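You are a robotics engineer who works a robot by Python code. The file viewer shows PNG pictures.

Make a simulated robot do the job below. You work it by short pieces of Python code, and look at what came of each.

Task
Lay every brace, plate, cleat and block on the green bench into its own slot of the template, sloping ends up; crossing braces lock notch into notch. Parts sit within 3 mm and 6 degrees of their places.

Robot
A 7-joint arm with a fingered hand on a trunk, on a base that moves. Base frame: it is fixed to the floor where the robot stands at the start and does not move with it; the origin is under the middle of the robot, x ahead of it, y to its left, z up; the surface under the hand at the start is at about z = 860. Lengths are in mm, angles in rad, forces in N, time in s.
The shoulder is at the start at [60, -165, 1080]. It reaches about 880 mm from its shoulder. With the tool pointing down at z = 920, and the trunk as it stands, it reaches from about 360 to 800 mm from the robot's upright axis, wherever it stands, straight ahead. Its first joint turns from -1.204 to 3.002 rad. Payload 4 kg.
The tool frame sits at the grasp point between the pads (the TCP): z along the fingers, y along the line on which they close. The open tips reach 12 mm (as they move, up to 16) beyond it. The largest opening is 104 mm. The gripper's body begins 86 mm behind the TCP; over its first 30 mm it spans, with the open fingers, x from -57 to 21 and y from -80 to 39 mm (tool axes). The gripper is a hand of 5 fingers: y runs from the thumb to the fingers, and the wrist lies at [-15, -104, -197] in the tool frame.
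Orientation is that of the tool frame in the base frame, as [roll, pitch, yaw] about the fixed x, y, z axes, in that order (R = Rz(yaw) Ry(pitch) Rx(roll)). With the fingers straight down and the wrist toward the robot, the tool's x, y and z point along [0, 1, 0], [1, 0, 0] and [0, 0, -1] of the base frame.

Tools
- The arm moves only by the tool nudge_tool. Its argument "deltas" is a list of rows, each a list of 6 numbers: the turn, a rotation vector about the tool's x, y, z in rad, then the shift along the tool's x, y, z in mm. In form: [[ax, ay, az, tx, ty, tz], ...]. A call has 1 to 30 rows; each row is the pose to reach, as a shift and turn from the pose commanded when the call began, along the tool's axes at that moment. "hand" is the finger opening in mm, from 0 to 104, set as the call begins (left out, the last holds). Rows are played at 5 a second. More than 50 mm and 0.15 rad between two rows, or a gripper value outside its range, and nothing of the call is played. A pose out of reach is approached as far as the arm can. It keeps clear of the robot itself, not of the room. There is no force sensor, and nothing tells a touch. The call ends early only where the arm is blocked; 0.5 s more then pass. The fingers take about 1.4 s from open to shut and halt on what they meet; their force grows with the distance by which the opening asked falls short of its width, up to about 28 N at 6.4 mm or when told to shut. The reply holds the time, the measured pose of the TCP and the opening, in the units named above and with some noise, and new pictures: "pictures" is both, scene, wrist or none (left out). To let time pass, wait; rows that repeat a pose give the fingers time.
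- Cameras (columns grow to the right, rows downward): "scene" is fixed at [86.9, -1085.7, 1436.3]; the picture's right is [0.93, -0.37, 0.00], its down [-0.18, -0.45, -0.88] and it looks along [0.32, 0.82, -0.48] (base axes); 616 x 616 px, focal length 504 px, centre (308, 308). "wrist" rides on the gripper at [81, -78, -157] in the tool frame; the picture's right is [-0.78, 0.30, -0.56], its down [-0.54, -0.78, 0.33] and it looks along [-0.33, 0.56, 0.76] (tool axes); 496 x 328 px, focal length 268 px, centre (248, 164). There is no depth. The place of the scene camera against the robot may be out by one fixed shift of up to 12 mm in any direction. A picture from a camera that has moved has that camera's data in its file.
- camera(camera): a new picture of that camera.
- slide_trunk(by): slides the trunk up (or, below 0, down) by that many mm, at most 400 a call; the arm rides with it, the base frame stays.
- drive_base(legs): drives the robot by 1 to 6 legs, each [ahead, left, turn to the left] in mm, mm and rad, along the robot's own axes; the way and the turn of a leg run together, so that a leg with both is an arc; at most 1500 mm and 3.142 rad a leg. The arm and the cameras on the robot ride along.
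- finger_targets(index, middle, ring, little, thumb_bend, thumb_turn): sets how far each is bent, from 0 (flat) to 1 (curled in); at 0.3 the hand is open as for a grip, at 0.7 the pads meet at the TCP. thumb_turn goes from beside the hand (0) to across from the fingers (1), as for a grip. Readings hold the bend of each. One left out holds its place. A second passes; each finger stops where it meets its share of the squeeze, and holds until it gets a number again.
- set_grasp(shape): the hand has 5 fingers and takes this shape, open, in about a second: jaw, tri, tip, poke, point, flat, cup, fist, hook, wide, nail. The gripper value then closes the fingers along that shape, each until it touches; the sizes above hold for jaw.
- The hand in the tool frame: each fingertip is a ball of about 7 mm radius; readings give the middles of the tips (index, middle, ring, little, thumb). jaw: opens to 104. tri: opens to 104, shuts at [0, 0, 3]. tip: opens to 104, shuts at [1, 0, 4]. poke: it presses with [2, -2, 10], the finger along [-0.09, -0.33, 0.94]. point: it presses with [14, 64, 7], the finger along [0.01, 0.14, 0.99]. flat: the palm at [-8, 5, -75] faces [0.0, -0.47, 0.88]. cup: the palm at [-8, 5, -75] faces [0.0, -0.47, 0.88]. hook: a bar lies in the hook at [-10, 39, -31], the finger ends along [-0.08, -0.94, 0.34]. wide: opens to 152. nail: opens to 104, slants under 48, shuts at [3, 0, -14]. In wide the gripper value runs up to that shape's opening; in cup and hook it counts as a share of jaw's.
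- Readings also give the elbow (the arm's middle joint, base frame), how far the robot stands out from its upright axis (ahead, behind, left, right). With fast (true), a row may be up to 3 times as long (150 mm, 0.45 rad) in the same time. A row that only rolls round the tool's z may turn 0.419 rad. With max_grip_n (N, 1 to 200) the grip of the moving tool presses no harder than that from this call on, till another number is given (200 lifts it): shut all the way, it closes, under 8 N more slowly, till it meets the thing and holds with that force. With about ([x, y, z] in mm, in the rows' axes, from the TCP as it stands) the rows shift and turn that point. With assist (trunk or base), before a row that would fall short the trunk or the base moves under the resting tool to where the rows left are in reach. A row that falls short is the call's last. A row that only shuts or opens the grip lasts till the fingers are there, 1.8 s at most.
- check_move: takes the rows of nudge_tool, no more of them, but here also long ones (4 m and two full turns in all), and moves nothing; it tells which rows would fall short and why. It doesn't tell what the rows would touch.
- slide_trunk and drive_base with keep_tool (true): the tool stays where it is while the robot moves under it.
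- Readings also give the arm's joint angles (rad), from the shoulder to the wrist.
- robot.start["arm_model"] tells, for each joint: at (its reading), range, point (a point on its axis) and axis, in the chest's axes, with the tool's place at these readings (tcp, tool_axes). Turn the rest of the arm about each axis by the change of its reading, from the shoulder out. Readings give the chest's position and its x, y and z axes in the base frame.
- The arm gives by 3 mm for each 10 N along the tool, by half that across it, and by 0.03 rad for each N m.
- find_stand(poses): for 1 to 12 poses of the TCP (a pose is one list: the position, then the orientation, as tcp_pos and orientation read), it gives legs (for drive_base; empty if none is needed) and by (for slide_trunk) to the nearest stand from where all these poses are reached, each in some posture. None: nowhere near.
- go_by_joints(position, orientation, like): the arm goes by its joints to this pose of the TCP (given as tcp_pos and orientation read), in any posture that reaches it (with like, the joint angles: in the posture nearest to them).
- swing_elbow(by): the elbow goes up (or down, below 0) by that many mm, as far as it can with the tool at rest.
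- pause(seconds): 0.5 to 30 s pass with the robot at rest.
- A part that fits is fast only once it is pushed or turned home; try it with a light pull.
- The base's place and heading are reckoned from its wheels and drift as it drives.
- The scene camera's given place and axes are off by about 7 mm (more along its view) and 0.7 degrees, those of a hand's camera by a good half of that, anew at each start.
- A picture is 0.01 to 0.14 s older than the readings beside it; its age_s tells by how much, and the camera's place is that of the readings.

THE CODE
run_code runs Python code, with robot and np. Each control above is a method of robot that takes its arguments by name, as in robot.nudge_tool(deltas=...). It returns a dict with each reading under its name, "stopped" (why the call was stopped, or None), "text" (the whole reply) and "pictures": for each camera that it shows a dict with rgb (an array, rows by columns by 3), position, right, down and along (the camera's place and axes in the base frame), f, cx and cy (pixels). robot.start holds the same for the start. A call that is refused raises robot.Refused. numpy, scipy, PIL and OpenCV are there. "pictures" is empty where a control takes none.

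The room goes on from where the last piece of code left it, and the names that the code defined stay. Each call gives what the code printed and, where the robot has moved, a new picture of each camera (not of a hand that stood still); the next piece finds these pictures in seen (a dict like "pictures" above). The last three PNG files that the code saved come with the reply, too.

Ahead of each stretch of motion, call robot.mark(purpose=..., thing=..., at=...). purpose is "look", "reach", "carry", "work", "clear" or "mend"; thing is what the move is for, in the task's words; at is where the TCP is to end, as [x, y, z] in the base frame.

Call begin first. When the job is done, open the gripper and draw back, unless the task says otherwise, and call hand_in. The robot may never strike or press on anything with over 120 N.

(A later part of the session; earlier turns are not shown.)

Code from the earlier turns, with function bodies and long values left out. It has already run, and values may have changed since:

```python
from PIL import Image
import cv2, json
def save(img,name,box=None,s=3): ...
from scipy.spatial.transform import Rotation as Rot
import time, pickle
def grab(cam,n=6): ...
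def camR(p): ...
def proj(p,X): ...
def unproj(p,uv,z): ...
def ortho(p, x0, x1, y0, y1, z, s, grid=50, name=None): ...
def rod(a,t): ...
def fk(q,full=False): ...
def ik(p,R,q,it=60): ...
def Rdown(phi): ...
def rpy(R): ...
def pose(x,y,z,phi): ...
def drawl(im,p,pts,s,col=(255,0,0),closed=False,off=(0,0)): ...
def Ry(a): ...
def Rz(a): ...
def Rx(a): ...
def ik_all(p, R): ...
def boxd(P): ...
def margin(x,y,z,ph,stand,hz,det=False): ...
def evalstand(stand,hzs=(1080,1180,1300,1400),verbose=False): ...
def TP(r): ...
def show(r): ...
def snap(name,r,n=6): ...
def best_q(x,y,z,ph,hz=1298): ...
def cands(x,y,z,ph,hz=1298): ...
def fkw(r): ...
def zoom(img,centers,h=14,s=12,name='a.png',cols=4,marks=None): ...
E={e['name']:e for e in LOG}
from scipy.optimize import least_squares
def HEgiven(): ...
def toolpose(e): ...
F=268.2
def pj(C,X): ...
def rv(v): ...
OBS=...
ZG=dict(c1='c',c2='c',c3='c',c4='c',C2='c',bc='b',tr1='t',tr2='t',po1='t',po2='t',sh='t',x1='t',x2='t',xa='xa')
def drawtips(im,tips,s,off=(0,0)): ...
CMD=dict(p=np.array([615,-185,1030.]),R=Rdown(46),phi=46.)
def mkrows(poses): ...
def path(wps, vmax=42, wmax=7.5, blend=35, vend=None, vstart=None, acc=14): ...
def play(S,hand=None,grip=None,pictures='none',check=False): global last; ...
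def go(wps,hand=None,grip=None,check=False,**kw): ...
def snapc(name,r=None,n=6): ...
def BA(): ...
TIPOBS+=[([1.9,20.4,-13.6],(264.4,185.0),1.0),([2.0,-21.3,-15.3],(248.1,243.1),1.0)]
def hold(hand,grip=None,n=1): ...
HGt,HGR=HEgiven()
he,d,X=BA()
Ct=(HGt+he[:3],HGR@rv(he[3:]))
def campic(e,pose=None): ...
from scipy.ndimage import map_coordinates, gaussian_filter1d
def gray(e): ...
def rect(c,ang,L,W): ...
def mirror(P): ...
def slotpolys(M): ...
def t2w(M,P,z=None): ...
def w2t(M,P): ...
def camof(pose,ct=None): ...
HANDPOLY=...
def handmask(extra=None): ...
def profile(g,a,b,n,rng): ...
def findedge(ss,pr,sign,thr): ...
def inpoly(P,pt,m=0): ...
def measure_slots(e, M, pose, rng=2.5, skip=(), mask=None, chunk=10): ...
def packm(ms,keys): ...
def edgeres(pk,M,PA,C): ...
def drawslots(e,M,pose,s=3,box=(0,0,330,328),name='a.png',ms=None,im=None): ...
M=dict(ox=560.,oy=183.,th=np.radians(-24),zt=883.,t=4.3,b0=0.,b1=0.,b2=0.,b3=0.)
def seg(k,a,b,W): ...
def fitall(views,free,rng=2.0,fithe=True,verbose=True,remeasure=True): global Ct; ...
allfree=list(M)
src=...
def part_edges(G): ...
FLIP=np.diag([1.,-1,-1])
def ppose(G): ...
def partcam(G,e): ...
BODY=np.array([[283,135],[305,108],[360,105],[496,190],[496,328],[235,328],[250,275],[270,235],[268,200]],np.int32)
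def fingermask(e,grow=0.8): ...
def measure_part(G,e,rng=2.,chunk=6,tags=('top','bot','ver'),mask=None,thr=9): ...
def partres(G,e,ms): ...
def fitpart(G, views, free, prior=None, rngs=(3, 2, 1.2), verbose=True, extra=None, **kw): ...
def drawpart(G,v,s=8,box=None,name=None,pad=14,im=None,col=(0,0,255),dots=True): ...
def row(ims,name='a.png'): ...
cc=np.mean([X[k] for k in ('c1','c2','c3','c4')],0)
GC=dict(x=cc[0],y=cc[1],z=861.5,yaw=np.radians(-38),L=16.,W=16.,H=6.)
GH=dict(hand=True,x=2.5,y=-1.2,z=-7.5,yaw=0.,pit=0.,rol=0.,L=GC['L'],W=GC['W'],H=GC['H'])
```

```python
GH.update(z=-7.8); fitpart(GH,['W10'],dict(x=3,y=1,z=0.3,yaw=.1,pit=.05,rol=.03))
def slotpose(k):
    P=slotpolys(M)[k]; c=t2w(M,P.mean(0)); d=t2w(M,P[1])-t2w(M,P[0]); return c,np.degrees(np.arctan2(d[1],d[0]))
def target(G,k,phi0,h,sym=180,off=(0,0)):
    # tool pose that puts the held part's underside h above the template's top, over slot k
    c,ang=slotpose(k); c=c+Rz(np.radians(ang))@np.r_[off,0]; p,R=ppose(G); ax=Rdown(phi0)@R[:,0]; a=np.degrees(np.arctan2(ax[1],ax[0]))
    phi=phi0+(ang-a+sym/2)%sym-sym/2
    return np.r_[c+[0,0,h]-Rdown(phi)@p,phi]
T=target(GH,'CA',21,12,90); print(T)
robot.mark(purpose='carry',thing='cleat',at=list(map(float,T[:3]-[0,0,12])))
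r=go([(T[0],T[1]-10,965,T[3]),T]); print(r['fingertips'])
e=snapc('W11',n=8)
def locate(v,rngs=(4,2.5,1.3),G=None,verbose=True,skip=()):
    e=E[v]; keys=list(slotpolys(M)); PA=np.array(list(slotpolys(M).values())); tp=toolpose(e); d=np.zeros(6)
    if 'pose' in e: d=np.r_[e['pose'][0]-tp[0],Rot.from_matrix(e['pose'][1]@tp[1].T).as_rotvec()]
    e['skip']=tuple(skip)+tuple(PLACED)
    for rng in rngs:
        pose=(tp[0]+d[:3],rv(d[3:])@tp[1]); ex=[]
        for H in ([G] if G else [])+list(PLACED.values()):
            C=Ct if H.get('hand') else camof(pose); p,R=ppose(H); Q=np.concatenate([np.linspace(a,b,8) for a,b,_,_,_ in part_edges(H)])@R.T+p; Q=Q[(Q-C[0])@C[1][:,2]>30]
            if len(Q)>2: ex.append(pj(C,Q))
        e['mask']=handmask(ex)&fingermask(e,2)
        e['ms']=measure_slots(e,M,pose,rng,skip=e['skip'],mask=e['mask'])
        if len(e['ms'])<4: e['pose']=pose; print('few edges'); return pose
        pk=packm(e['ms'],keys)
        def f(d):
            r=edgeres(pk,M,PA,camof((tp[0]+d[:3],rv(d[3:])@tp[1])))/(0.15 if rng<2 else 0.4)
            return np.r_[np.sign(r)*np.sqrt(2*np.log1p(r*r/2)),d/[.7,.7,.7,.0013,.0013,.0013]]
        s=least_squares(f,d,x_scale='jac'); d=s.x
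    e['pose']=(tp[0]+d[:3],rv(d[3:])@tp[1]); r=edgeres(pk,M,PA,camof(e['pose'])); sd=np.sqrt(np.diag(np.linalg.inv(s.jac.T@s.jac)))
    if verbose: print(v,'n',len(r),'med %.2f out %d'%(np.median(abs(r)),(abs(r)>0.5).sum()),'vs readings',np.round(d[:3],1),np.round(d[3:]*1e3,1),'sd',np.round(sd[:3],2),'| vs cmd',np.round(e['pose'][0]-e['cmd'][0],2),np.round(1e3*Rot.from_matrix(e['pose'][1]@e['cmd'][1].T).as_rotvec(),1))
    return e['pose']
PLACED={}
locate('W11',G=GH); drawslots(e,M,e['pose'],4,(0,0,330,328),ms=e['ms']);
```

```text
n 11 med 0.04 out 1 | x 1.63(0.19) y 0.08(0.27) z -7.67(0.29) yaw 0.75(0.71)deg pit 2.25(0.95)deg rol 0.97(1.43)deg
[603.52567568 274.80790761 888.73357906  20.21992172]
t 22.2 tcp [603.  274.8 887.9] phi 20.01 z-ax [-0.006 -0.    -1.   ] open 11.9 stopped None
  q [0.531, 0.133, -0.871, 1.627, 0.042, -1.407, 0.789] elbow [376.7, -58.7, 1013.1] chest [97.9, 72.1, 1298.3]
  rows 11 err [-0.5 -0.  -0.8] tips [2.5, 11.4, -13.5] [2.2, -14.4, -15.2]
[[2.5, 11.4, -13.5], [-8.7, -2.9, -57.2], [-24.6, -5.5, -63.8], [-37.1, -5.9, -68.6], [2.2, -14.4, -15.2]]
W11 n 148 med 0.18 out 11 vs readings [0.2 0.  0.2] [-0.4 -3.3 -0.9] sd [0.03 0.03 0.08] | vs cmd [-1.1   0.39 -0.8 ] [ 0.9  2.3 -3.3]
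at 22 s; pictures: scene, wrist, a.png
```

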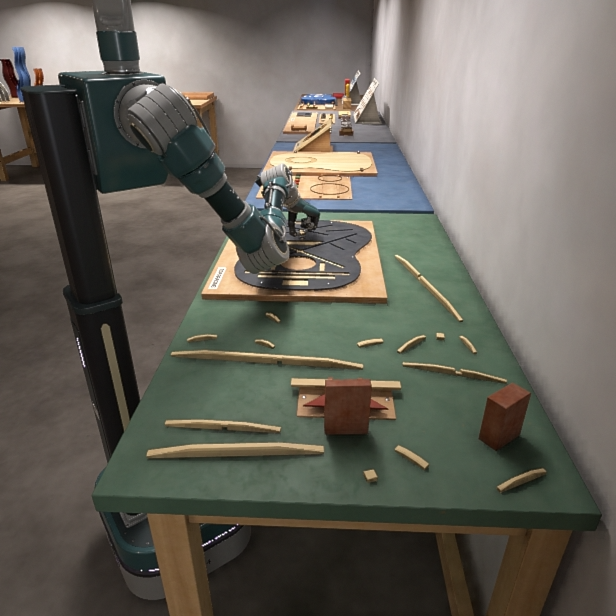

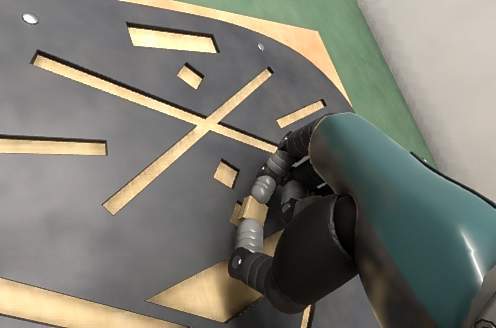

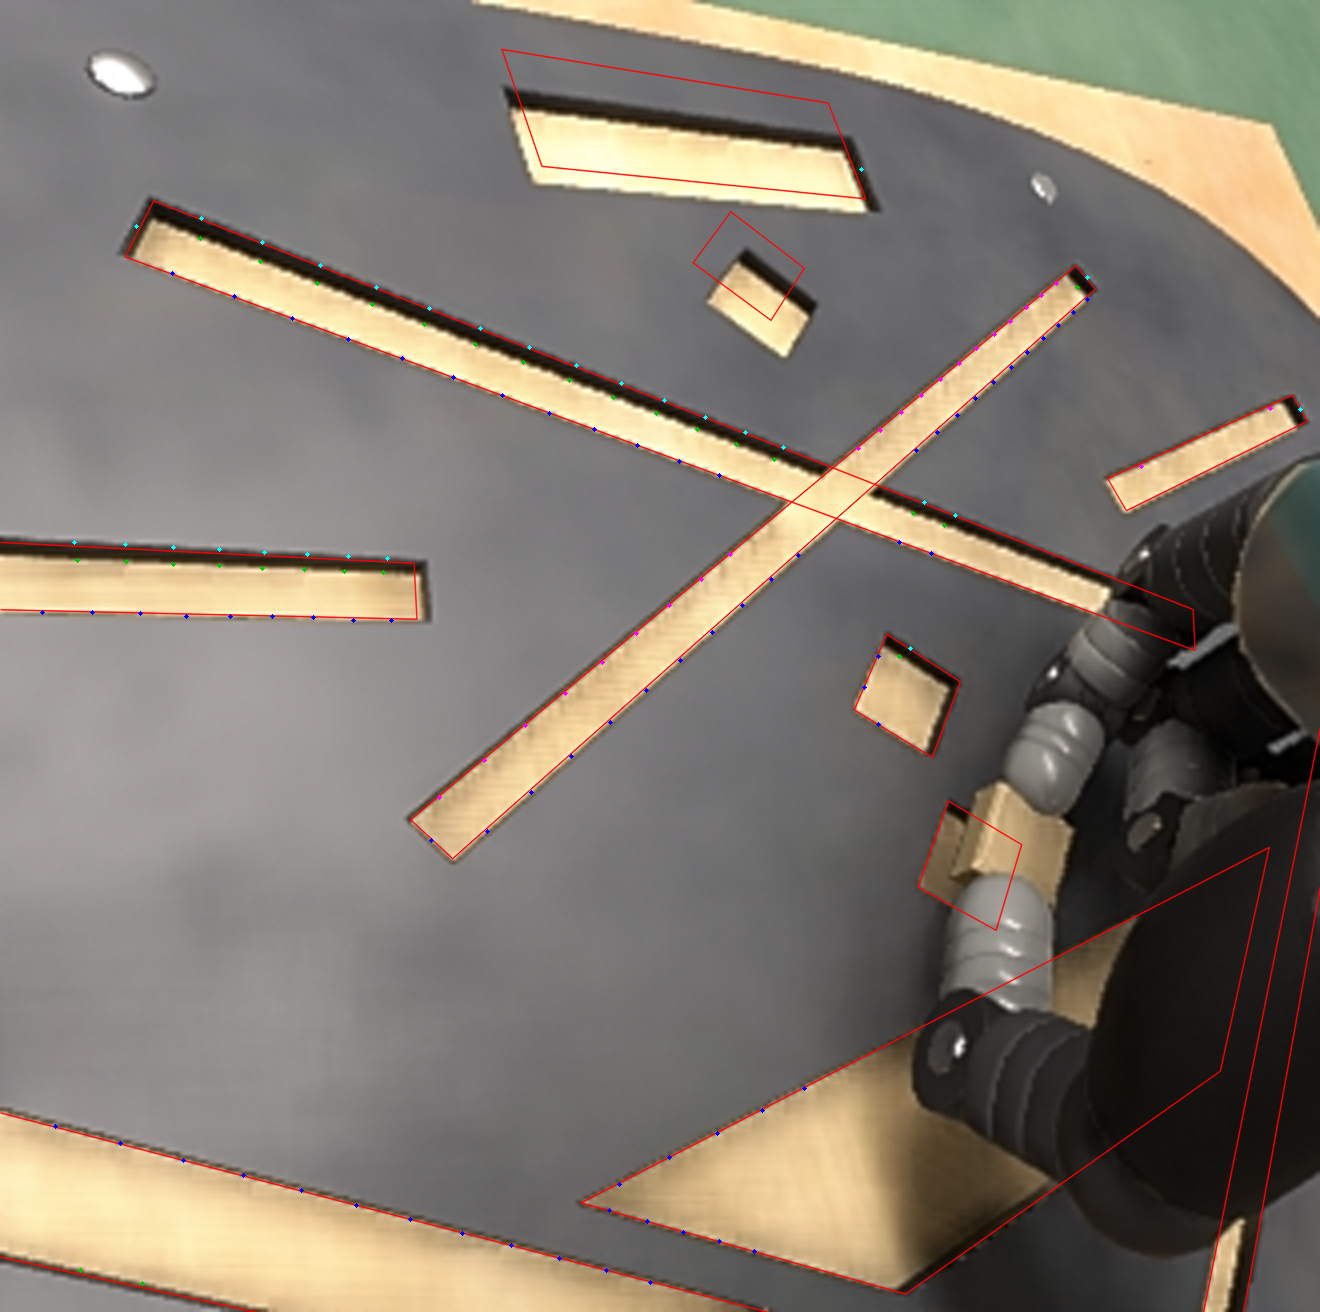

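```python
e=E['W11']; cp=campic(e)
for nm,uv in dict(TB1=(503,86),TB2=(852,137),TB3=(880,212),TB4=(533,184),CC1=(745,247),CC2=(819,303),CC3=(787,358),CC4=(706,301),FL3a=(427,562),FL3b=(431,621)).items():
    print(nm,np.round(w2t(M,unproj(cp,np.array(uv)/4,M['zt'])),1))
S_old=slotpolys(M)
RECTS=[k for k in S_old if k!='BP']
M2={k:M[k] for k in ('ox','oy','th','zt','t','b0','b1','b2','b3','BPu0','BPu1','BPv0','BPv1')}
for k in RECTS:
    P=S_old[k]; c=P.mean(0); d=P[1]-P[0]
    M2.update({k+'u':c[0],k+'v':c[1],k+'a':np.arctan2(d[1],d[0]),k+'L':np.linalg.norm(d),k+'W':np.linalg.norm(P[2]-P[1])})
M2['BPu']=0.; M2['BPa']=0.
Mold=M; M=M2
def slotpolys(M):
    S={k:rect((M[k+'u'],M[k+'v']),M[k+'a'],M[k+'L'],M[k+'W']) for k in RECTS}
    S['BP']=np.array([[-M['BPu0'],M['BPv0']],[M['BPu0'],M['BPv0']],[M['BPu1'],M['BPv1']],[-M['BPu1'],M['BPv1']]])+[M['BPu'],0]
    return S
for k in RECTS: print(k,[round(float(M[k+s]),2) for s in 'uvaLW'])
```

```text
TB1 [-36. 256.]
TB2 [ 36.9 255.8]
TB3 [ 36.5 237. ]
TB4 [-36.6 236.2]
CC1 [  0.2 226.1]
CC2 [ 12.2 214.2]
CC3 [  0.5 202.1]
CC4 [-12.1 214. ]
FL3a [-70.3 170.2]
FL3b [-72.1 161.4]
X1 [22.62, 19.66, 0.72, 390.42, 9.1]
X2 [-22.62, 19.66, 2.43, 390.42, 11.69]
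T1 [6.53, 177.42, 0.49, 195.21, 7.33]
T2 [-6.53, 177.42, 2.65, 195.21, 10.34]
FR1 [148.85, 84.77, -0.85, 47.26, 7.51]
FL1 [-148.85, 84.77, -2.29, 47.26, 7.51]
FR2 [106.98, 37.05, -0.86, 62.43, 7.42]
FL2 [-106.98, 37.05, -2.28, 62.43, 7.42]
FR3 [115.65, 175.12, 0.21, 87.48, 8.45]
FL3 [-115.65, 175.12, 2.93, 87.48, 8.45]
SHR [66.02, -105.92, 1.57, 56.42, 12.64]
SHL [-66.02, -105.92, 1.57, 56.42, 12.64]
TR [0.0, -148.96, 0.0, 276.51, 13.58]
POP [0.0, -171.99, 0.0, 200.62, 19.53]
NB [0.0, -205.41, 0.0, 64.58, 31.3]
TB [0.0, 252.0, 0.0, 68.0, 24.0]
CA [0.0, 101.93, 0.79, 16.78, 16.78]
CB [0.0, 133.84, 0.79, 16.78, 16.78]
CC [0.0, 222.0, 0.79, 16.78, 16.78]
at 22 s; pictures: none, as the robot has not moved
```

```python
M.update(TBv=246.2,TBL=73.,TBW=19.5,CCv=214.1,FL3L=91.,FL3W=9.)
FREE=[k for k in M if k not in('BPa','ox','oy','th')]
def refit(views,rngs=(2.5,1.3),verbose=True):
    for i,rng in enumerate(rngs): fitall(views,FREE,rng=rng,verbose=False)
    if verbose:
        keys=list(slotpolys(M)); PA=np.array(list(slotpolys(M).values())); cnt={k:np.zeros(4,int) for k in keys}
        for v in views:
            e=E[v]
            if not e['ms']: continue
            r=edgeres(packm(e['ms'],keys),M,PA,camof(e['pose'])); tp=toolpose(e)
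            for m in e['ms']: cnt[m[0]][m[1]]+=1
            print(v,len(r),'med %.2f'%np.median(abs(r)),np.round(e['pose'][0]-tp[0],1),np.round(1e3*Rot.from_matrix(e['pose'][1]@tp[1].T).as_rotvec(),1),end=' | ')
        print('\nCt',np.round(Ct[0],2),np.round(Rot.from_matrix(HGR.T@Ct[1]).as_rotvec(),4),{k:round(float(M[k]),2) for k in('zt','t','b0','b1','b2','b3','BPu','BPu0','BPu1','BPv0','BPv1')})
        for k in RECTS: print('%4s u %7.2f v %7.2f a %7.2f L %6.2f W %5.2f'%(k,M[k+'u'],M[k+'v'],np.degrees(M[k+'a']),M[k+'L'],M[k+'W']),cnt[k])
t=time.time(); TV=['W10','W2','W1n','W3','W4','W11']; refit(TV,(3.5,2,1.3)); print(time.time()-t)
e=E['W11']; im=drawslots(e,M,e['pose'],10,(205,150,285,240),ms=e['ms'],name=None)
fitpart(GH,['W11'],dict(x=3,y=1,z=0.3,yaw=.1,pit=.05,rol=.03))
drawpart(GH,'W11',10,(205,150,285,240),'a.png',im=im);
```

```text
W10 220 med 0.04 [-0.3  0.   0.2] [-0.3  0.3 -0.4] | W2 91 med 0.04 [0.2 0.  0.2] [ 0.4 -0.3  0.1] | W1n 49 med 0.04 [ 0.  -0.1 -0.1] [-0.4  0.1  0.4] | W3 12 med 0.05 [ 0.2 -0.2 -0.2] [-0.3  0.1 -0.2] | W11 188 med 0.04 [ 0.2 -0.   0.1] [ 0.3 -0.5 -0.1] | 
Ct [  81.47  -74.03 -152.41] [0.0001 0.0082 0.0018] {'zt': 884.46, 't': 4.4, 'b0': -0.14, 'b1': -0.27, 'b2': -0.33, 'b3': -0.11, 'BPu': 0.09, 'BPu0': 37.32, 'BPu1': 74.77, 'BPv0': 48.48, 'BPv1': 81.11}
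  X1 u   22.59 v   19.46 a   40.98 L 390.27 W  9.03 [20  1 19  0]
  X2 u  -22.72 v   19.64 a  139.01 L 390.57 W 11.66 [45  0 32  3]
  T1 u    6.39 v  177.16 a   27.99 L 194.75 W  7.73 [27  2 21  1]
  T2 u   -6.85 v  177.38 a  151.93 L 195.88 W 10.16 [35  1 20  1]
 FR1 u  148.74 v   84.66 a  -48.67 L  47.32 W  7.47 [3 1 3 0]
 FL1 u -148.85 v   84.77 a -131.19 L  47.26 W  7.51 [0 0 0 0]
 FR2 u  106.97 v   36.87 a  -49.10 L  62.22 W  7.37 [4 2 4 0]
 FL2 u -106.98 v   37.05 a -130.88 L  62.43 W  7.42 [0 0 0 0]
 FR3 u  114.24 v  174.61 a   11.91 L  86.68 W  8.61 [5 1 6 0]
 FL3 u -115.88 v  175.22 a  168.00 L  91.00 W  8.73 [18  0  9  0]
 SHR u   66.02 v -106.01 a   90.03 L  56.34 W 12.58 [13  4 11  3]
 SHL u  -66.02 v -105.92 a   89.98 L  56.42 W 12.64 [0 0 0 0]
  TR u   -0.05 v -149.01 a   -0.02 L 276.50 W 13.54 [38  2 49  0]
 POP u   -0.04 v -172.05 a   -0.01 L 200.64 W 19.48 [25  4 31  0]
  NB u   -0.04 v -205.54 a    0.32 L  64.61 W 31.22 [0 5 3 0]
  TB u   -0.08 v  245.62 a   -0.16 L  72.37 W 18.69 [ 9  3 17  2]
  CA u    0.05 v  101.75 a   45.00 L  16.76 W 16.61 [1 0 2 1]
  CB u    0.06 v  133.62 a   44.24 L  16.63 W 16.89 [1 2 4 2]
  CC u   -0.11 v  213.65 a   44.81 L  16.56 W 16.71 [1 4 1 2]
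28.192806482315063
n 11 med 0.06 out 0 | x 1.62(0.20) y 0.06(0.28) z -7.66(0.29) yaw 1.02(0.75)deg pit 2.33(0.87)deg rol 1.42(1.46)deg
at 22 s; pictures: a.png
```

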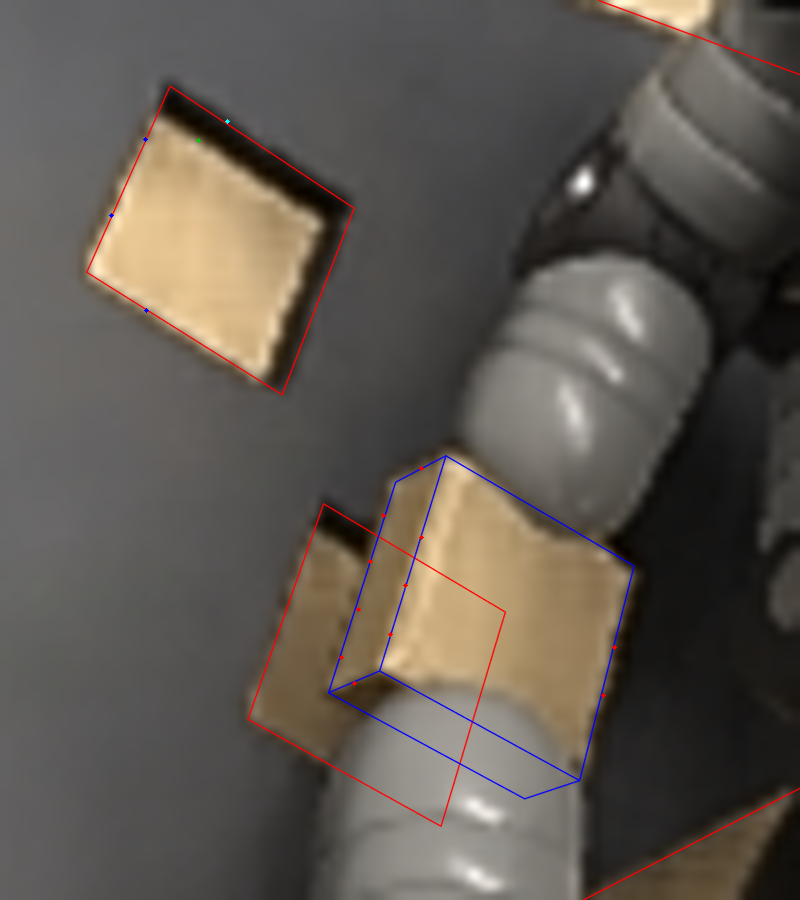

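```python
def misfit(G,v,k,sym=180,off=(0,0),verbose=True):
    # held (or lying) part against its slot: along, across, height of the underside over the template's top, turn
    p,R=ppose(G)
    if G.get('hand'): tp,tR=E[v]['pose']; p=tp+tR@p; R=tR@R
    c,ang=slotpose(k); a=np.degrees(np.arctan2(R[1,0],R[0,0])); da=(a-ang+sym/2)%sym-sym/2
    c=c+Rz(np.radians(ang))@np.r_[off,0]
    dw=p-c; dl=Rz(np.radians(a-da)).T@dw
    if verbose: print(k,'off along %.2f across %.2f height %.2f turn %.2f deg; pitch %.2f roll %.2f'%(*dl,da,np.degrees(np.arcsin(R[2,0])),np.degrees(np.arcsin(R[2,1]))),'world',np.round(dw,2))
    return dw,da,p
def corrected(G,v,k,h,sym=180,off=(0,0)):
    dw,da,p=misfit(G,v,k,sym,off); arm=E[v]['pose'][0]-p
    return np.r_[CMD['p']-dw+[0,0,h]+Rz(np.radians(-da))@arm-arm,CMD['phi']-da]
T=corrected(GH,'W11','CA',2,90); print(T-np.r_[CMD['p'],CMD['phi']])
r=go([T],vend=5,acc=6,vstart=5)
e=snapc('W12'); locate('W12',G=GH); misfit(GH,'W12','CA',90)
def view(G,v,box=(205,165,285,240),s=10,name='a.png',lines=True):
    e=E[v]; x0,y0,x1,y1=box; raw=cv2.resize(e['pic']['rgb'][y0:y1,x0:x1],None,fx=s,fy=s,interpolation=cv2.INTER_CUBIC)
    im=drawslots(e,M,e['pose'],s,box,name=None); im=drawpart(G,v,s,box,None,im=im); row([raw,im],name)
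view(GH,'W12')
```

```text
CA off along 0.81 across 0.82 height 11.07 turn 0.13 deg; pitch -2.15 roll 1.66 world [-1.06  0.46 11.07]
[ 1.05306853 -0.46149168 -9.06940619 -0.12936017]
t 22.9 tcp [603.5 276.  878.7] phi 20.12 z-ax [-0.006 -0.    -1.   ] open 11.9 stopped None
  q [0.522, 0.134, -0.873, 1.609, 0.035, -1.381, 0.791] elbow [377.7, -58.8, 1011.6] chest [97.9, 72.1, 1298.3]
  rows 2 err [-1.1  1.7 -1. ] tips [2.5, 11.4, -13.5] [2.2, -14.4, -15.2]
W12 n 187 med 0.04 out 1 vs readings [-0.2 -1.  -0.2] [ 0.6  0.2 -1.6] sd [0.02 0.01 0.06] | vs cmd [-1.58 -0.04 -1.  ] [ 1.1  5.  -0.2]
CA off along -0.14 across 0.56 height 1.87 turn 0.13 deg; pitch -2.17 roll 1.66 world [-0.47 -0.33  1.87]
at 23 s; pictures: scene, wrist, a.png
```

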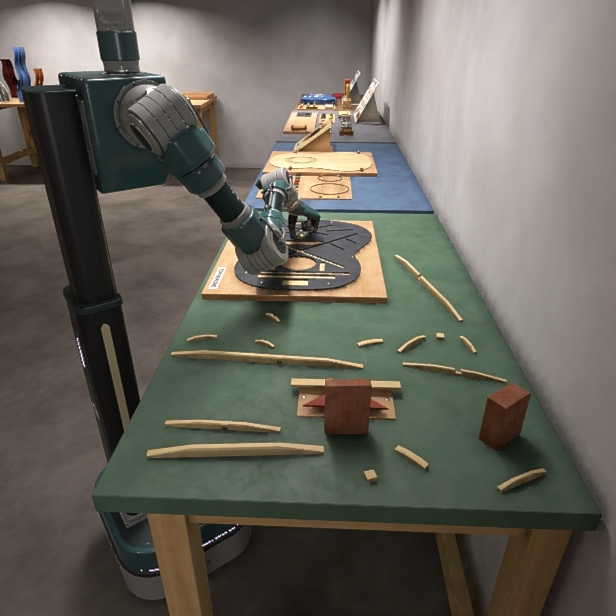

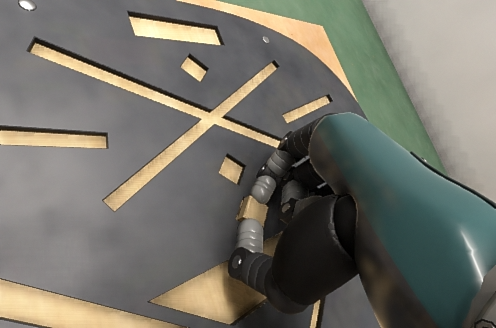

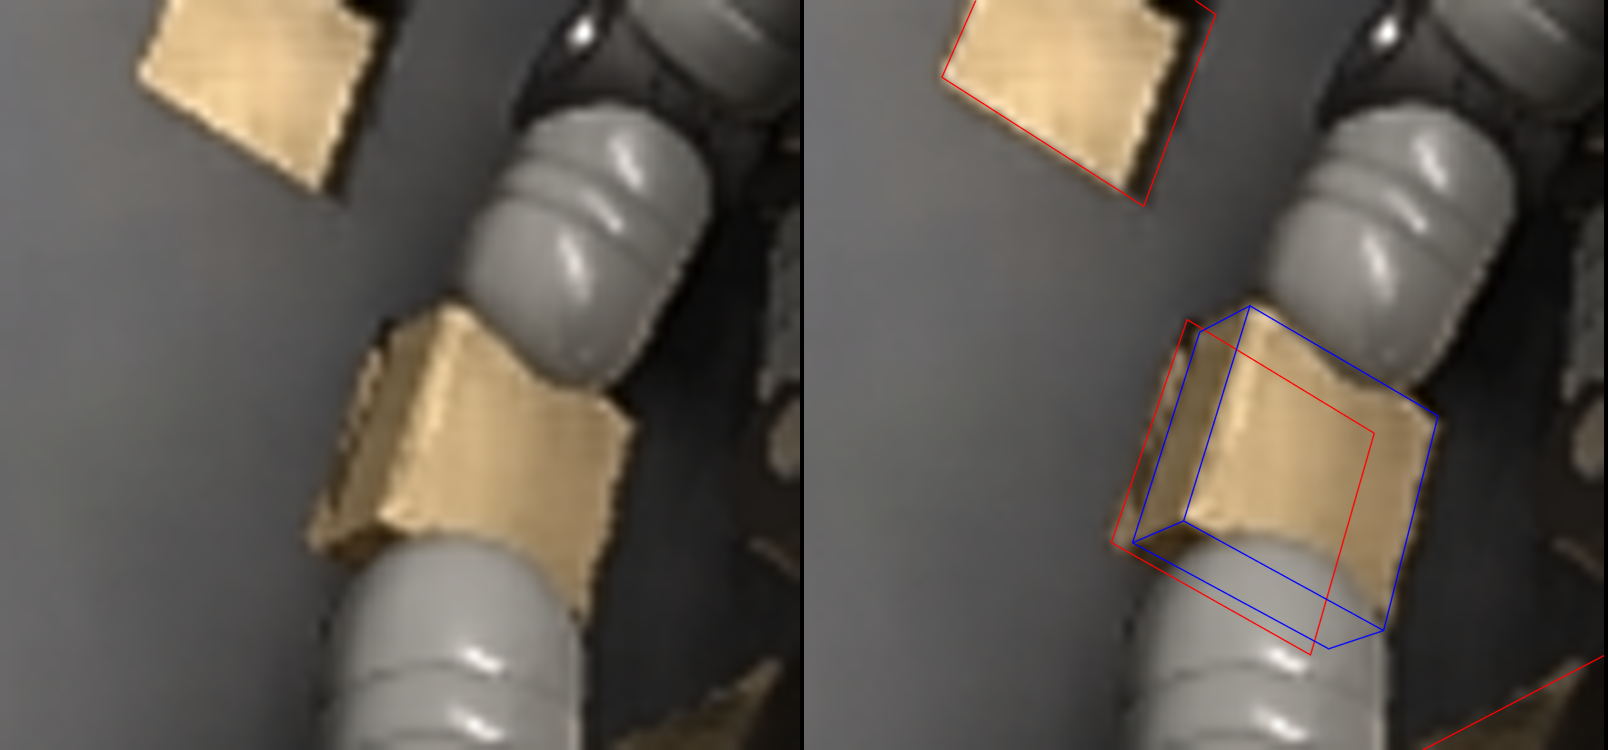

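```python
T=corrected(GH,'W12','CA',0.1,90)
r=play([T]); show(r)
e=snapc('W13'); locate('W13',G=GH); misfit(GH,'W13','CA',90); print(r['fingertips'])
view(GH,'W13')
```

```text
CA off along -0.14 across 0.56 height 1.87 turn 0.13 deg; pitch -2.17 roll 1.66 world [-0.47 -0.33  1.87]
t 23.6 tcp [605.2 275.3 879.4] phi 20.18 z-ax [-0.002  0.003 -1.   ] open 12.1 stopped None
  q [0.524, 0.133, -0.873, 1.602, 0.035, -1.375, 0.791] elbow [377.7, -58.8, 1011.6] chest [97.4, 71.8, 1298.4]
W13 n 185 med 0.05 out 2 vs readings [-1.2 -0.2 -0.7] [-0.   1.7 -1. ] sd [0.02 0.01 0.06] | vs cmd [-1.19  0.38  0.4 ] [2.3 3.2 2.2]
CA off along 0.24 across -0.49 height 1.50 turn 0.14 deg; pitch -2.14 roll 1.54 world [0.37 0.4  1.5 ]
[[2.5, 11.4, -13.5], [-8.7, -2.9, -57.2], [-24.6, -5.5, -63.8], [-37.1, -5.9, -68.6], [2.2, -14.4, -15.2]]
at 24 s; pictures: scene, wrist, a.png
```

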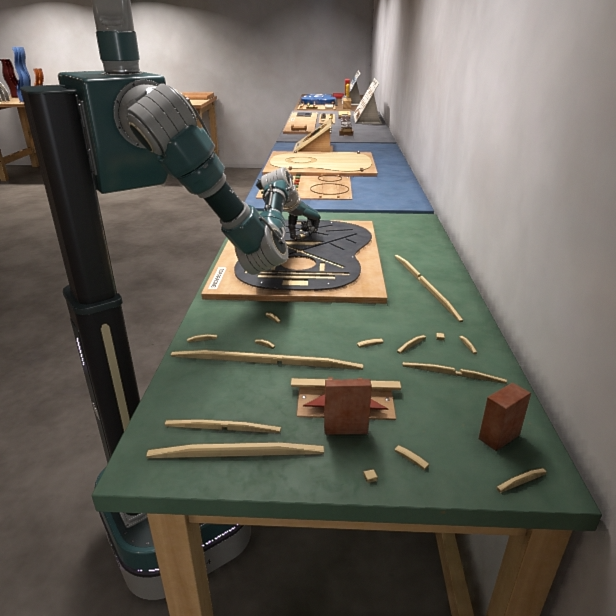

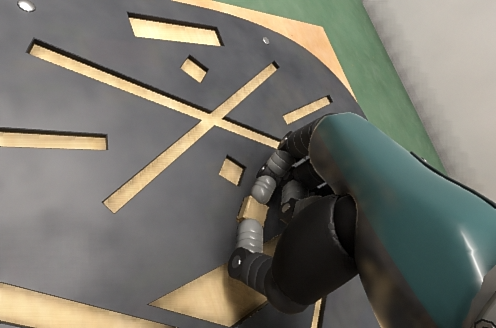

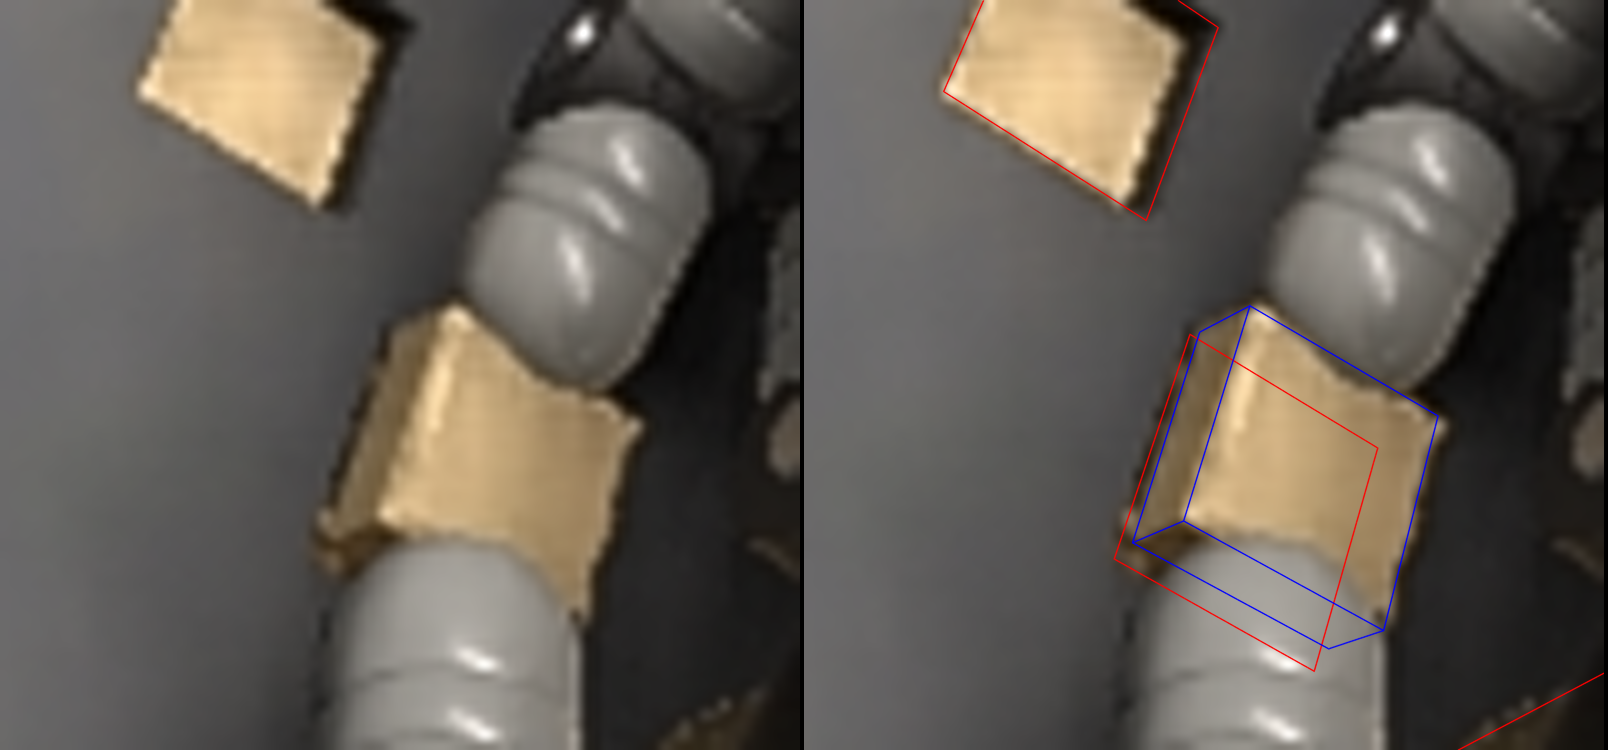

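```python
for v in ('W3','W4','W5','W6','W7','W8','W9','W10','W11','W12','W13'):
    G=dict(GH); 
    if v in('W3','W4','W5','W6','W7'):
        p,R=toolpose(E[v]); q=R.T@(np.array([GC['x'],GC['y'],GC['z']])-p); G.update(x=q[0],y=q[1],z=q[2],yaw=0,pit=0,rol=0); print(v,'pred',np.round(q,1),end=' ')
        fitpart(G,[v],dict(x=3,y=3,z=5,yaw=.1,pit=.005,rol=.005),chunk=3)
    else:
        print(v,end=' '); G.update(pit=0,rol=0); fitpart(G,[v],dict(x=3,y=3,z=5,yaw=.1,pit=.03,rol=.02),chunk=3)
```

```text
W3 pred [-0.7  1.5 53.8] n 29 med 0.05 out 0 | x -0.83(0.38) y 1.87(0.36) z 54.56(0.93) yaw -0.57(0.56)deg pit 0.02(0.28)deg rol -0.02(0.28)deg
W4 pred [ 1.7 -0.8  0.2] n 33 med 0.06 out 0 | x 1.80(0.32) y -1.26(0.32) z -0.87(0.59) yaw -0.80(0.46)deg pit 0.11(0.26)deg rol -0.03(0.27)deg
W5 pred [ 2.3 -1.1 -4.9] n 39 med 0.07 out 2 | x 2.68(0.30) y -0.66(0.30) z -5.67(0.54) yaw 0.12(0.43)deg pit 0.14(0.26)deg rol -0.06(0.27)deg
W6 pred [ 2.2 -2.1 -8.2] n 40 med 0.06 out 2 | x 1.80(0.29) y -1.46(0.27) z -7.64(0.50) yaw -0.21(0.42)deg pit 0.19(0.26)deg rol 0.05(0.26)deg
W7 pred [ 1.6 -1.2 -8. ] n 41 med 0.08 out 2 | x 1.72(0.30) y -1.30(0.29) z -8.41(0.53) yaw -0.22(0.44)deg pit 0.14(0.26)deg rol -0.09(0.26)deg
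W8 n 27 med 0.05 out 0 | x 1.67(0.52) y 0.21(0.48) z -7.95(0.85) yaw 0.05(0.53)deg pit 1.02(0.68)deg rol -0.01(0.68)deg
W9 n 21 med 0.07 out 0 | x 0.75(0.46) y 2.13(0.51) z -5.42(0.80) yaw 1.71(0.84)deg pit 0.30(0.62)deg rol 0.21(1.13)deg
W10 n 20 med 0.08 out 2 | x -0.33(0.54) y 0.10(3.00) z -3.85(0.95) yaw 1.15(0.87)deg pit 1.94(0.63)deg rol 0.14(1.14)deg
W11 n 22 med 0.09 out 0 | x 2.09(0.55) y -0.58(0.58) z -8.31(0.90) yaw 1.44(0.87)deg pit 1.41(0.74)deg rol 0.03(1.13)deg
W12 n 20 med 0.09 out 0 | x 1.68(0.58) y 0.62(0.62) z -7.52(0.95) yaw 1.49(0.92)deg pit 1.05(0.76)deg rol 0.06(1.13)deg
W13 n 21 med 0.05 out 0 | x 1.71(0.43) y 0.55(0.62) z -7.63(0.73) yaw 0.27(0.86)deg pit 1.17(0.66)deg rol 0.07(1.13)deg
at 24 s; pictures: none, as the robot has not moved
```

```python
GH.update(x=1.72,y=0.2,z=-7.75,pit=0.02,rol=0.,yaw=0.012)
T=corrected(GH,'W13','CA',-0.3,90)
r=play([T]); show(r)
e=snapc('W14'); locate('W14',G=GH); misfit(GH,'W14','CA',90); print(r['fingertips'])
view(GH,'W14')
```

```text
CA off along 0.34 across -0.63 height 1.59 turn -0.19 deg; pitch -0.96 roll 0.12 world [0.47 0.54 1.59]
t 24.0 tcp [605.3 275.3 879.3] phi 20.18 z-ax [-0.002  0.003 -1.   ] open 12.2 stopped None
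  q [0.522, 0.133, -0.873, 1.602, 0.035, -1.374, 0.791] elbow [377.7, -58.8, 1011.6] chest [97.0, 72.3, 1297.4]
W14 n 187 med 0.04 out 0 vs readings [-1.2 -0.2 -0.8] [ 0.4  1.5 -0.7] sd [0.02 0.01 0.06] | vs cmd [-0.57  0.93  2.14] [ 3.2  2.7 -0.6]
CA off along 0.29 across -0.78 height 1.44 turn -0.16 deg; pitch -0.92 roll 0.08 world [0.63 0.55 1.44]
[[2.5, 11.4, -13.5], [-8.7, -2.9, -57.2], [-24.6, -5.5, -63.8], [-37.1, -5.9, -68.6], [2.2, -14.4, -15.2]]
at 24 s; pictures: scene, wrist, a.png
```

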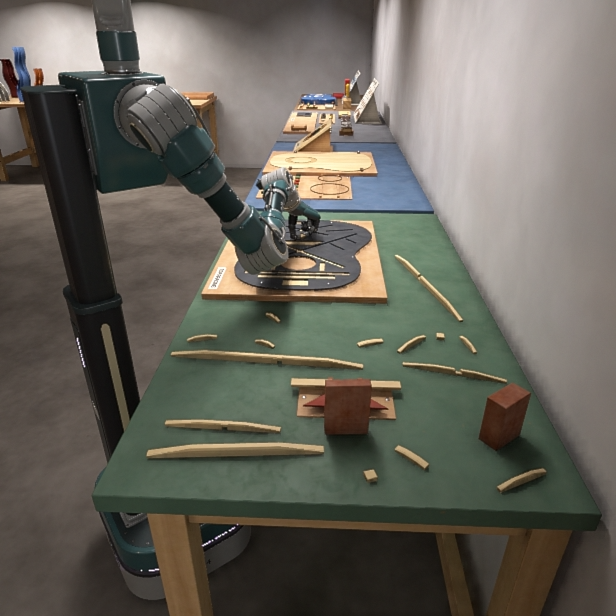

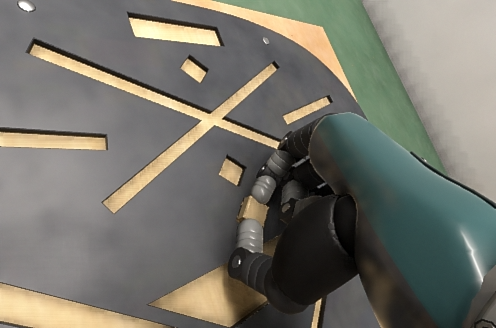

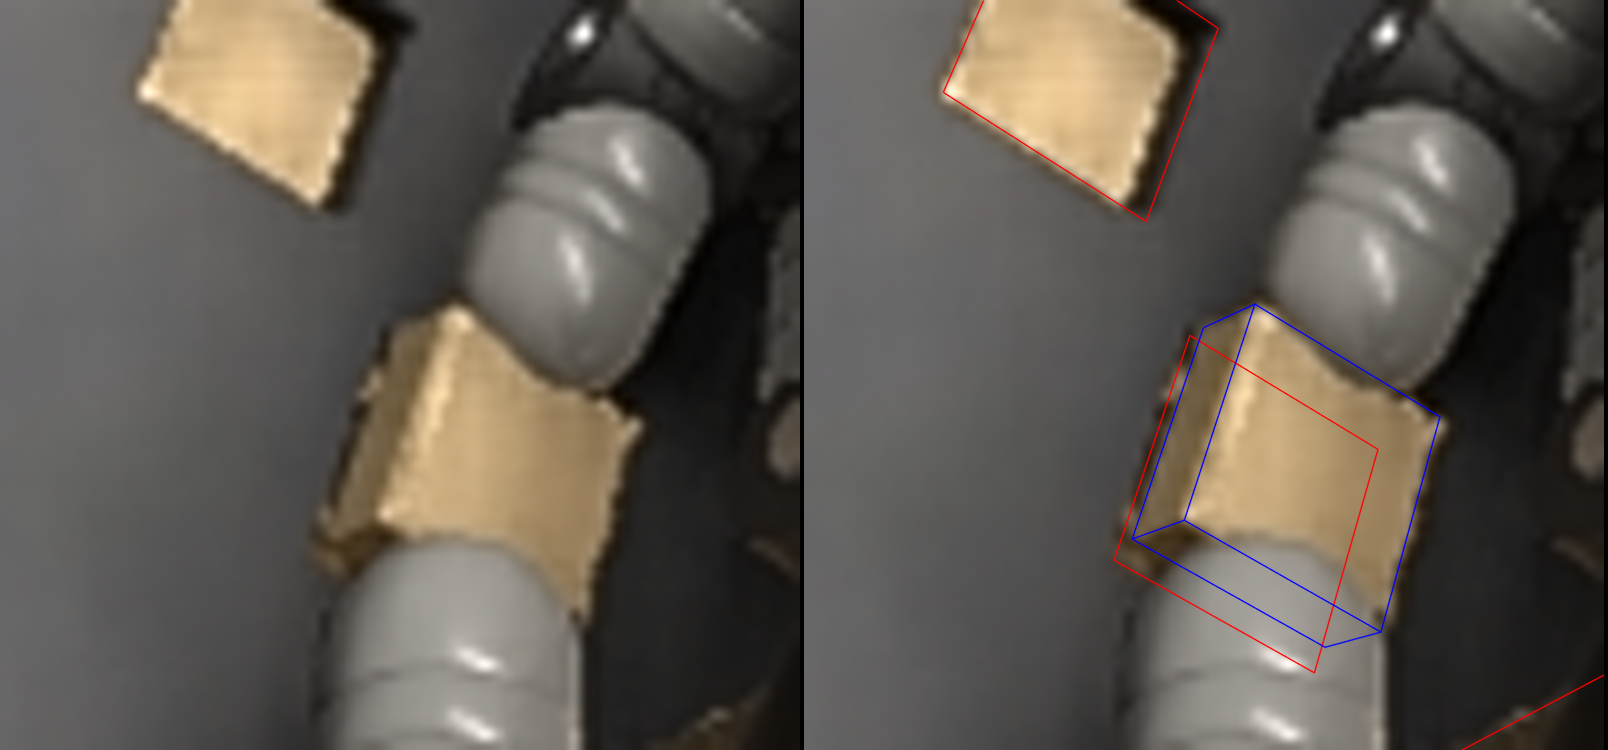

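```python
GH.update(L=16.,W=16.,z=-6.2,x=0.9,y=0.9)
fitpart(GH,['W9','W11','W12'],dict(x=3,y=3,z=0.15,yaw=.1,pit=.03,rol=.01,H=0.5),chunk=4)
dw,da,p_=misfit(GH,'W14','CA',90)
A=E['W14']['pose'][0]
T=np.r_[A-[dw[0],dw[1],0]-np.array([-1.3,0.2,-0.7])+[0,0,0.3],CMD['phi']-da*0.5]; print(T-np.r_[CMD['p'],CMD['phi']])
r=play([T]); show(r)
e=snapc('W15'); locate('W15',G=GH); misfit(GH,'W15','CA',90); print(r['fingertips'])
view(GH,'W15')
```

```text
n 53 med 0.08 out 2 | x 0.95(0.10) y 0.89(0.15) z -6.18(0.15) yaw 1.09(0.38)deg pit 1.32(0.42)deg rol 0.36(0.52)deg H 6.29(0.11)
CA off along -0.48 across -1.46 height -0.12 turn 0.24 deg; pitch -1.09 roll 0.44 world [ 1.53  0.07 -0.12]
[-0.80320946  0.65871575  3.14445354 -0.11997085]
t 24.4 tcp [605.2 275.3 879.4] phi 20.18 z-ax [-0.002  0.003 -1.   ] open 12.2 stopped None
  q [0.524, 0.133, -0.873, 1.602, 0.035, -1.375, 0.789] elbow [377.7, -58.8, 1011.6] chest [97.0, 72.4, 1297.3]
W15 n 185 med 0.05 out 2 vs readings [-1.1 -0.3 -0.8] [ 0.4  1.6 -0.7] sd [0.02 0.01 0.07] | vs cmd [ 0.2   0.23 -0.93] [2.7 3.1 1.3]
CA off along -0.50 across -1.41 height -0.06 turn 0.23 deg; pitch -1.11 roll 0.47 world [ 1.5   0.03 -0.06]
[[2.5, 11.4, -13.5], [-8.7, -2.9, -57.2], [-24.6, -5.5, -63.8], [-37.1, -5.9, -68.6], [2.2, -14.4, -15.2]]
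at 24 s; pictures: scene, wrist, a.png
```

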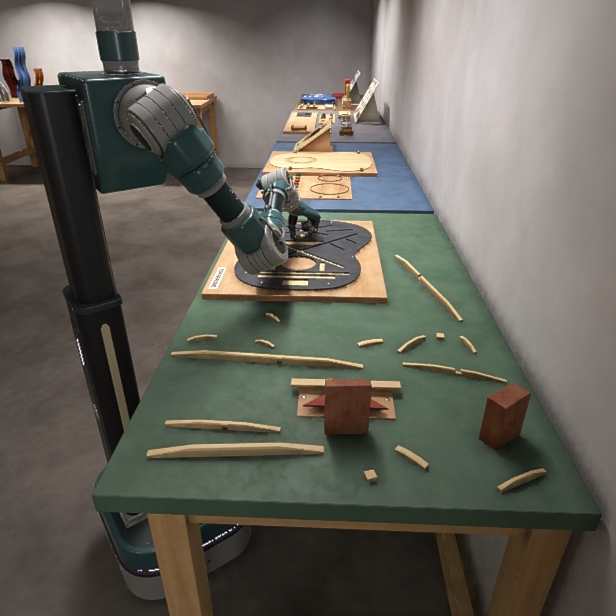

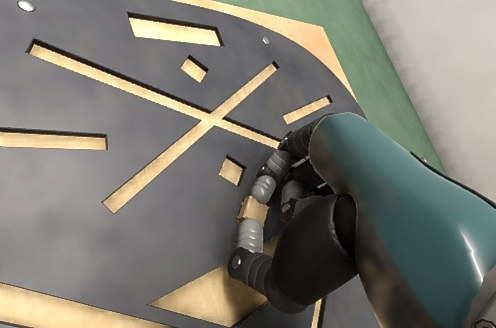

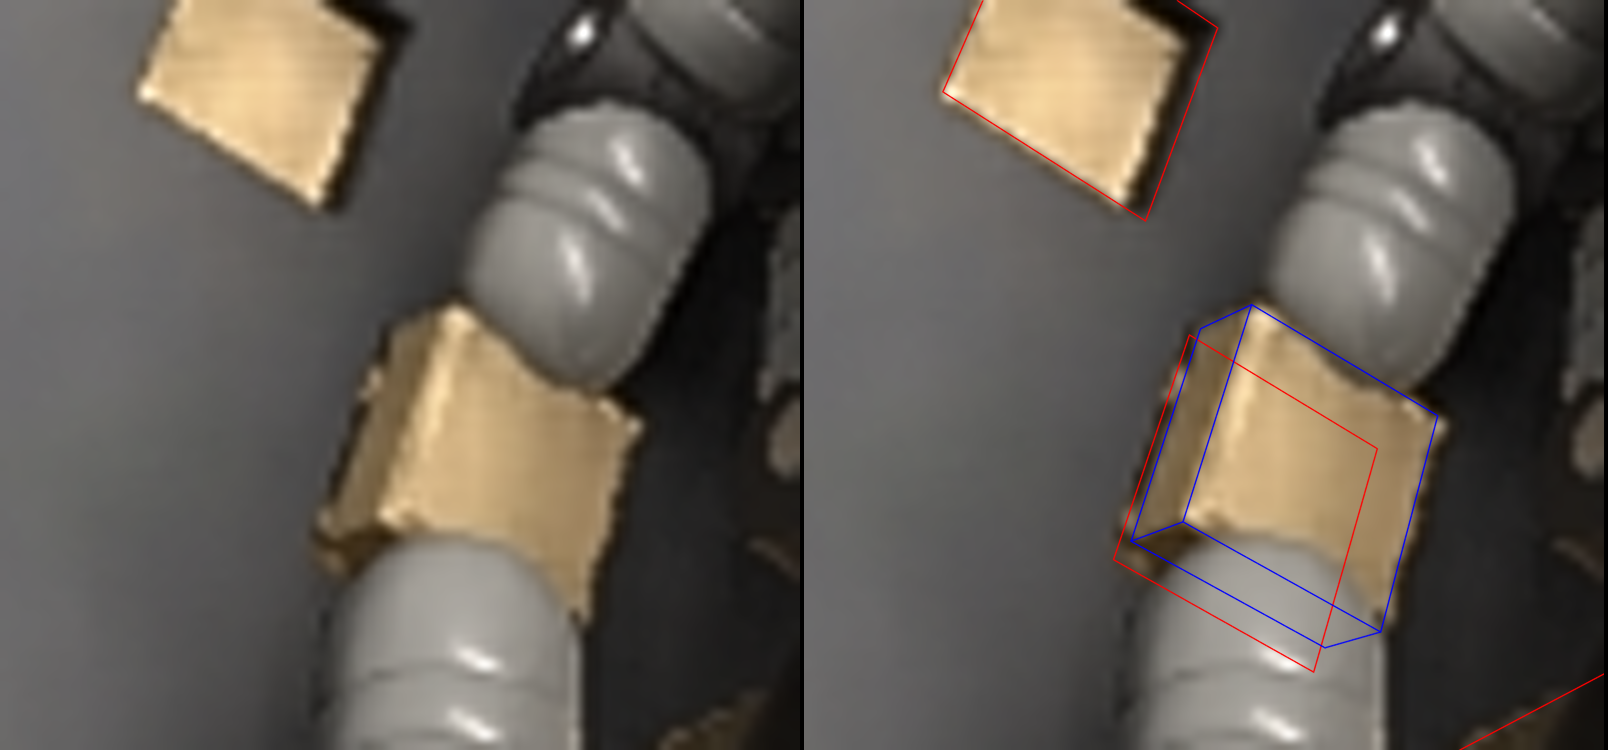

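```python
r=last=robot.pause(seconds=0.6); show(r)
e=snapc('W16'); locate('W16',G=GH); misfit(GH,'W16','CA',90); print(r['fingertips'])
```

```text
t 25.0 tcp [604.8 275.3 879.5] phi 20.07 z-ax [-0.003  0.    -1.   ] open 12.2 stopped None
  q [0.522, 0.133, -0.873, 1.606, 0.033, -1.379, 0.791] elbow [377.7, -58.8, 1011.6] chest [97.5, 72.5, 1297.3]
W16 n 185 med 0.05 out 2 vs readings [-1.2 -0.2 -0.8] [ 1.   1.4 -0.3] sd [0.02 0.01 0.06] | vs cmd [-0.26  0.23 -0.86] [1.7 4.  0.4]
CA off along -0.34 across -0.99 height 0.02 turn 0.18 deg; pitch -1.15 roll 0.54 world [1.05 0.04 0.02]
[[2.5, 11.4, -13.5], [-8.7, -2.9, -57.2], [-24.6, -5.5, -63.8], [-37.1, -5.9, -68.6], [2.2, -14.4, -15.2]]
at 25 s; pictures: scene, wrist
```

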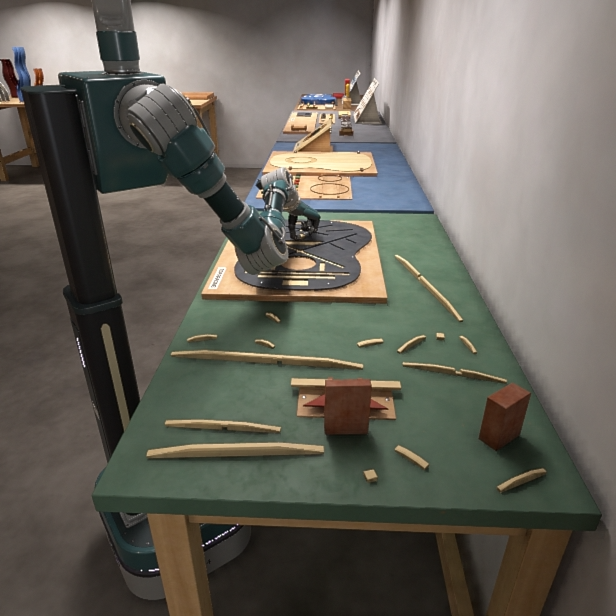

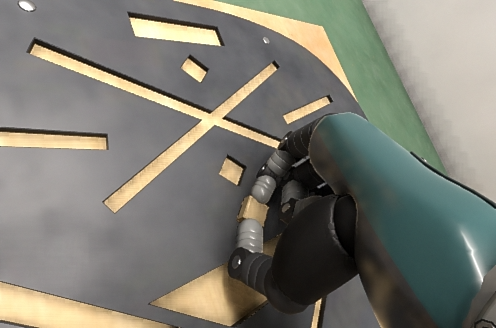

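```python
T=corrected(GH,'W16','CA',0.1,90)
r=play([T,T,T]); show(r)
e=snapc('W17'); locate('W17',G=GH); misfit(GH,'W17','CA',90); print(r['fingertips'])
view(GH,'W17')
```

```text
CA off along -0.34 across -0.99 height 0.02 turn 0.18 deg; pitch -1.15 roll 0.54 world [1.05 0.04 0.02]
t 25.7 tcp [603.1 275.  878.8] phi 20.18 z-ax [-0.003  0.    -1.   ] open 12.2 stopped None
  q [0.529, 0.138, -0.887, 1.606, 0.042, -1.379, 0.803] elbow [378.7, -57.9, 1010.6] chest [97.4, 72.4, 1297.6]
W17 n 184 med 0.05 out 1 vs readings [-0.7  0.  -0.9] [ 1.6  1.6 -1. ] sd [0.02 0.01 0.06] | vs cmd [-0.24  0.58 -0.89] [1.9 4.7 4.4]
CA off along 0.32 across -0.15 height 0.07 turn 0.23 deg; pitch -1.12 roll 0.57 world [0.02 0.35 0.07]
[[2.5, 11.4, -13.5], [-8.7, -2.9, -57.2], [-24.6, -5.5, -63.8], [-37.1, -5.9, -68.6], [3.0, -16.0, -14.6]]
at 26 s; pictures: scene, wrist, a.png
```

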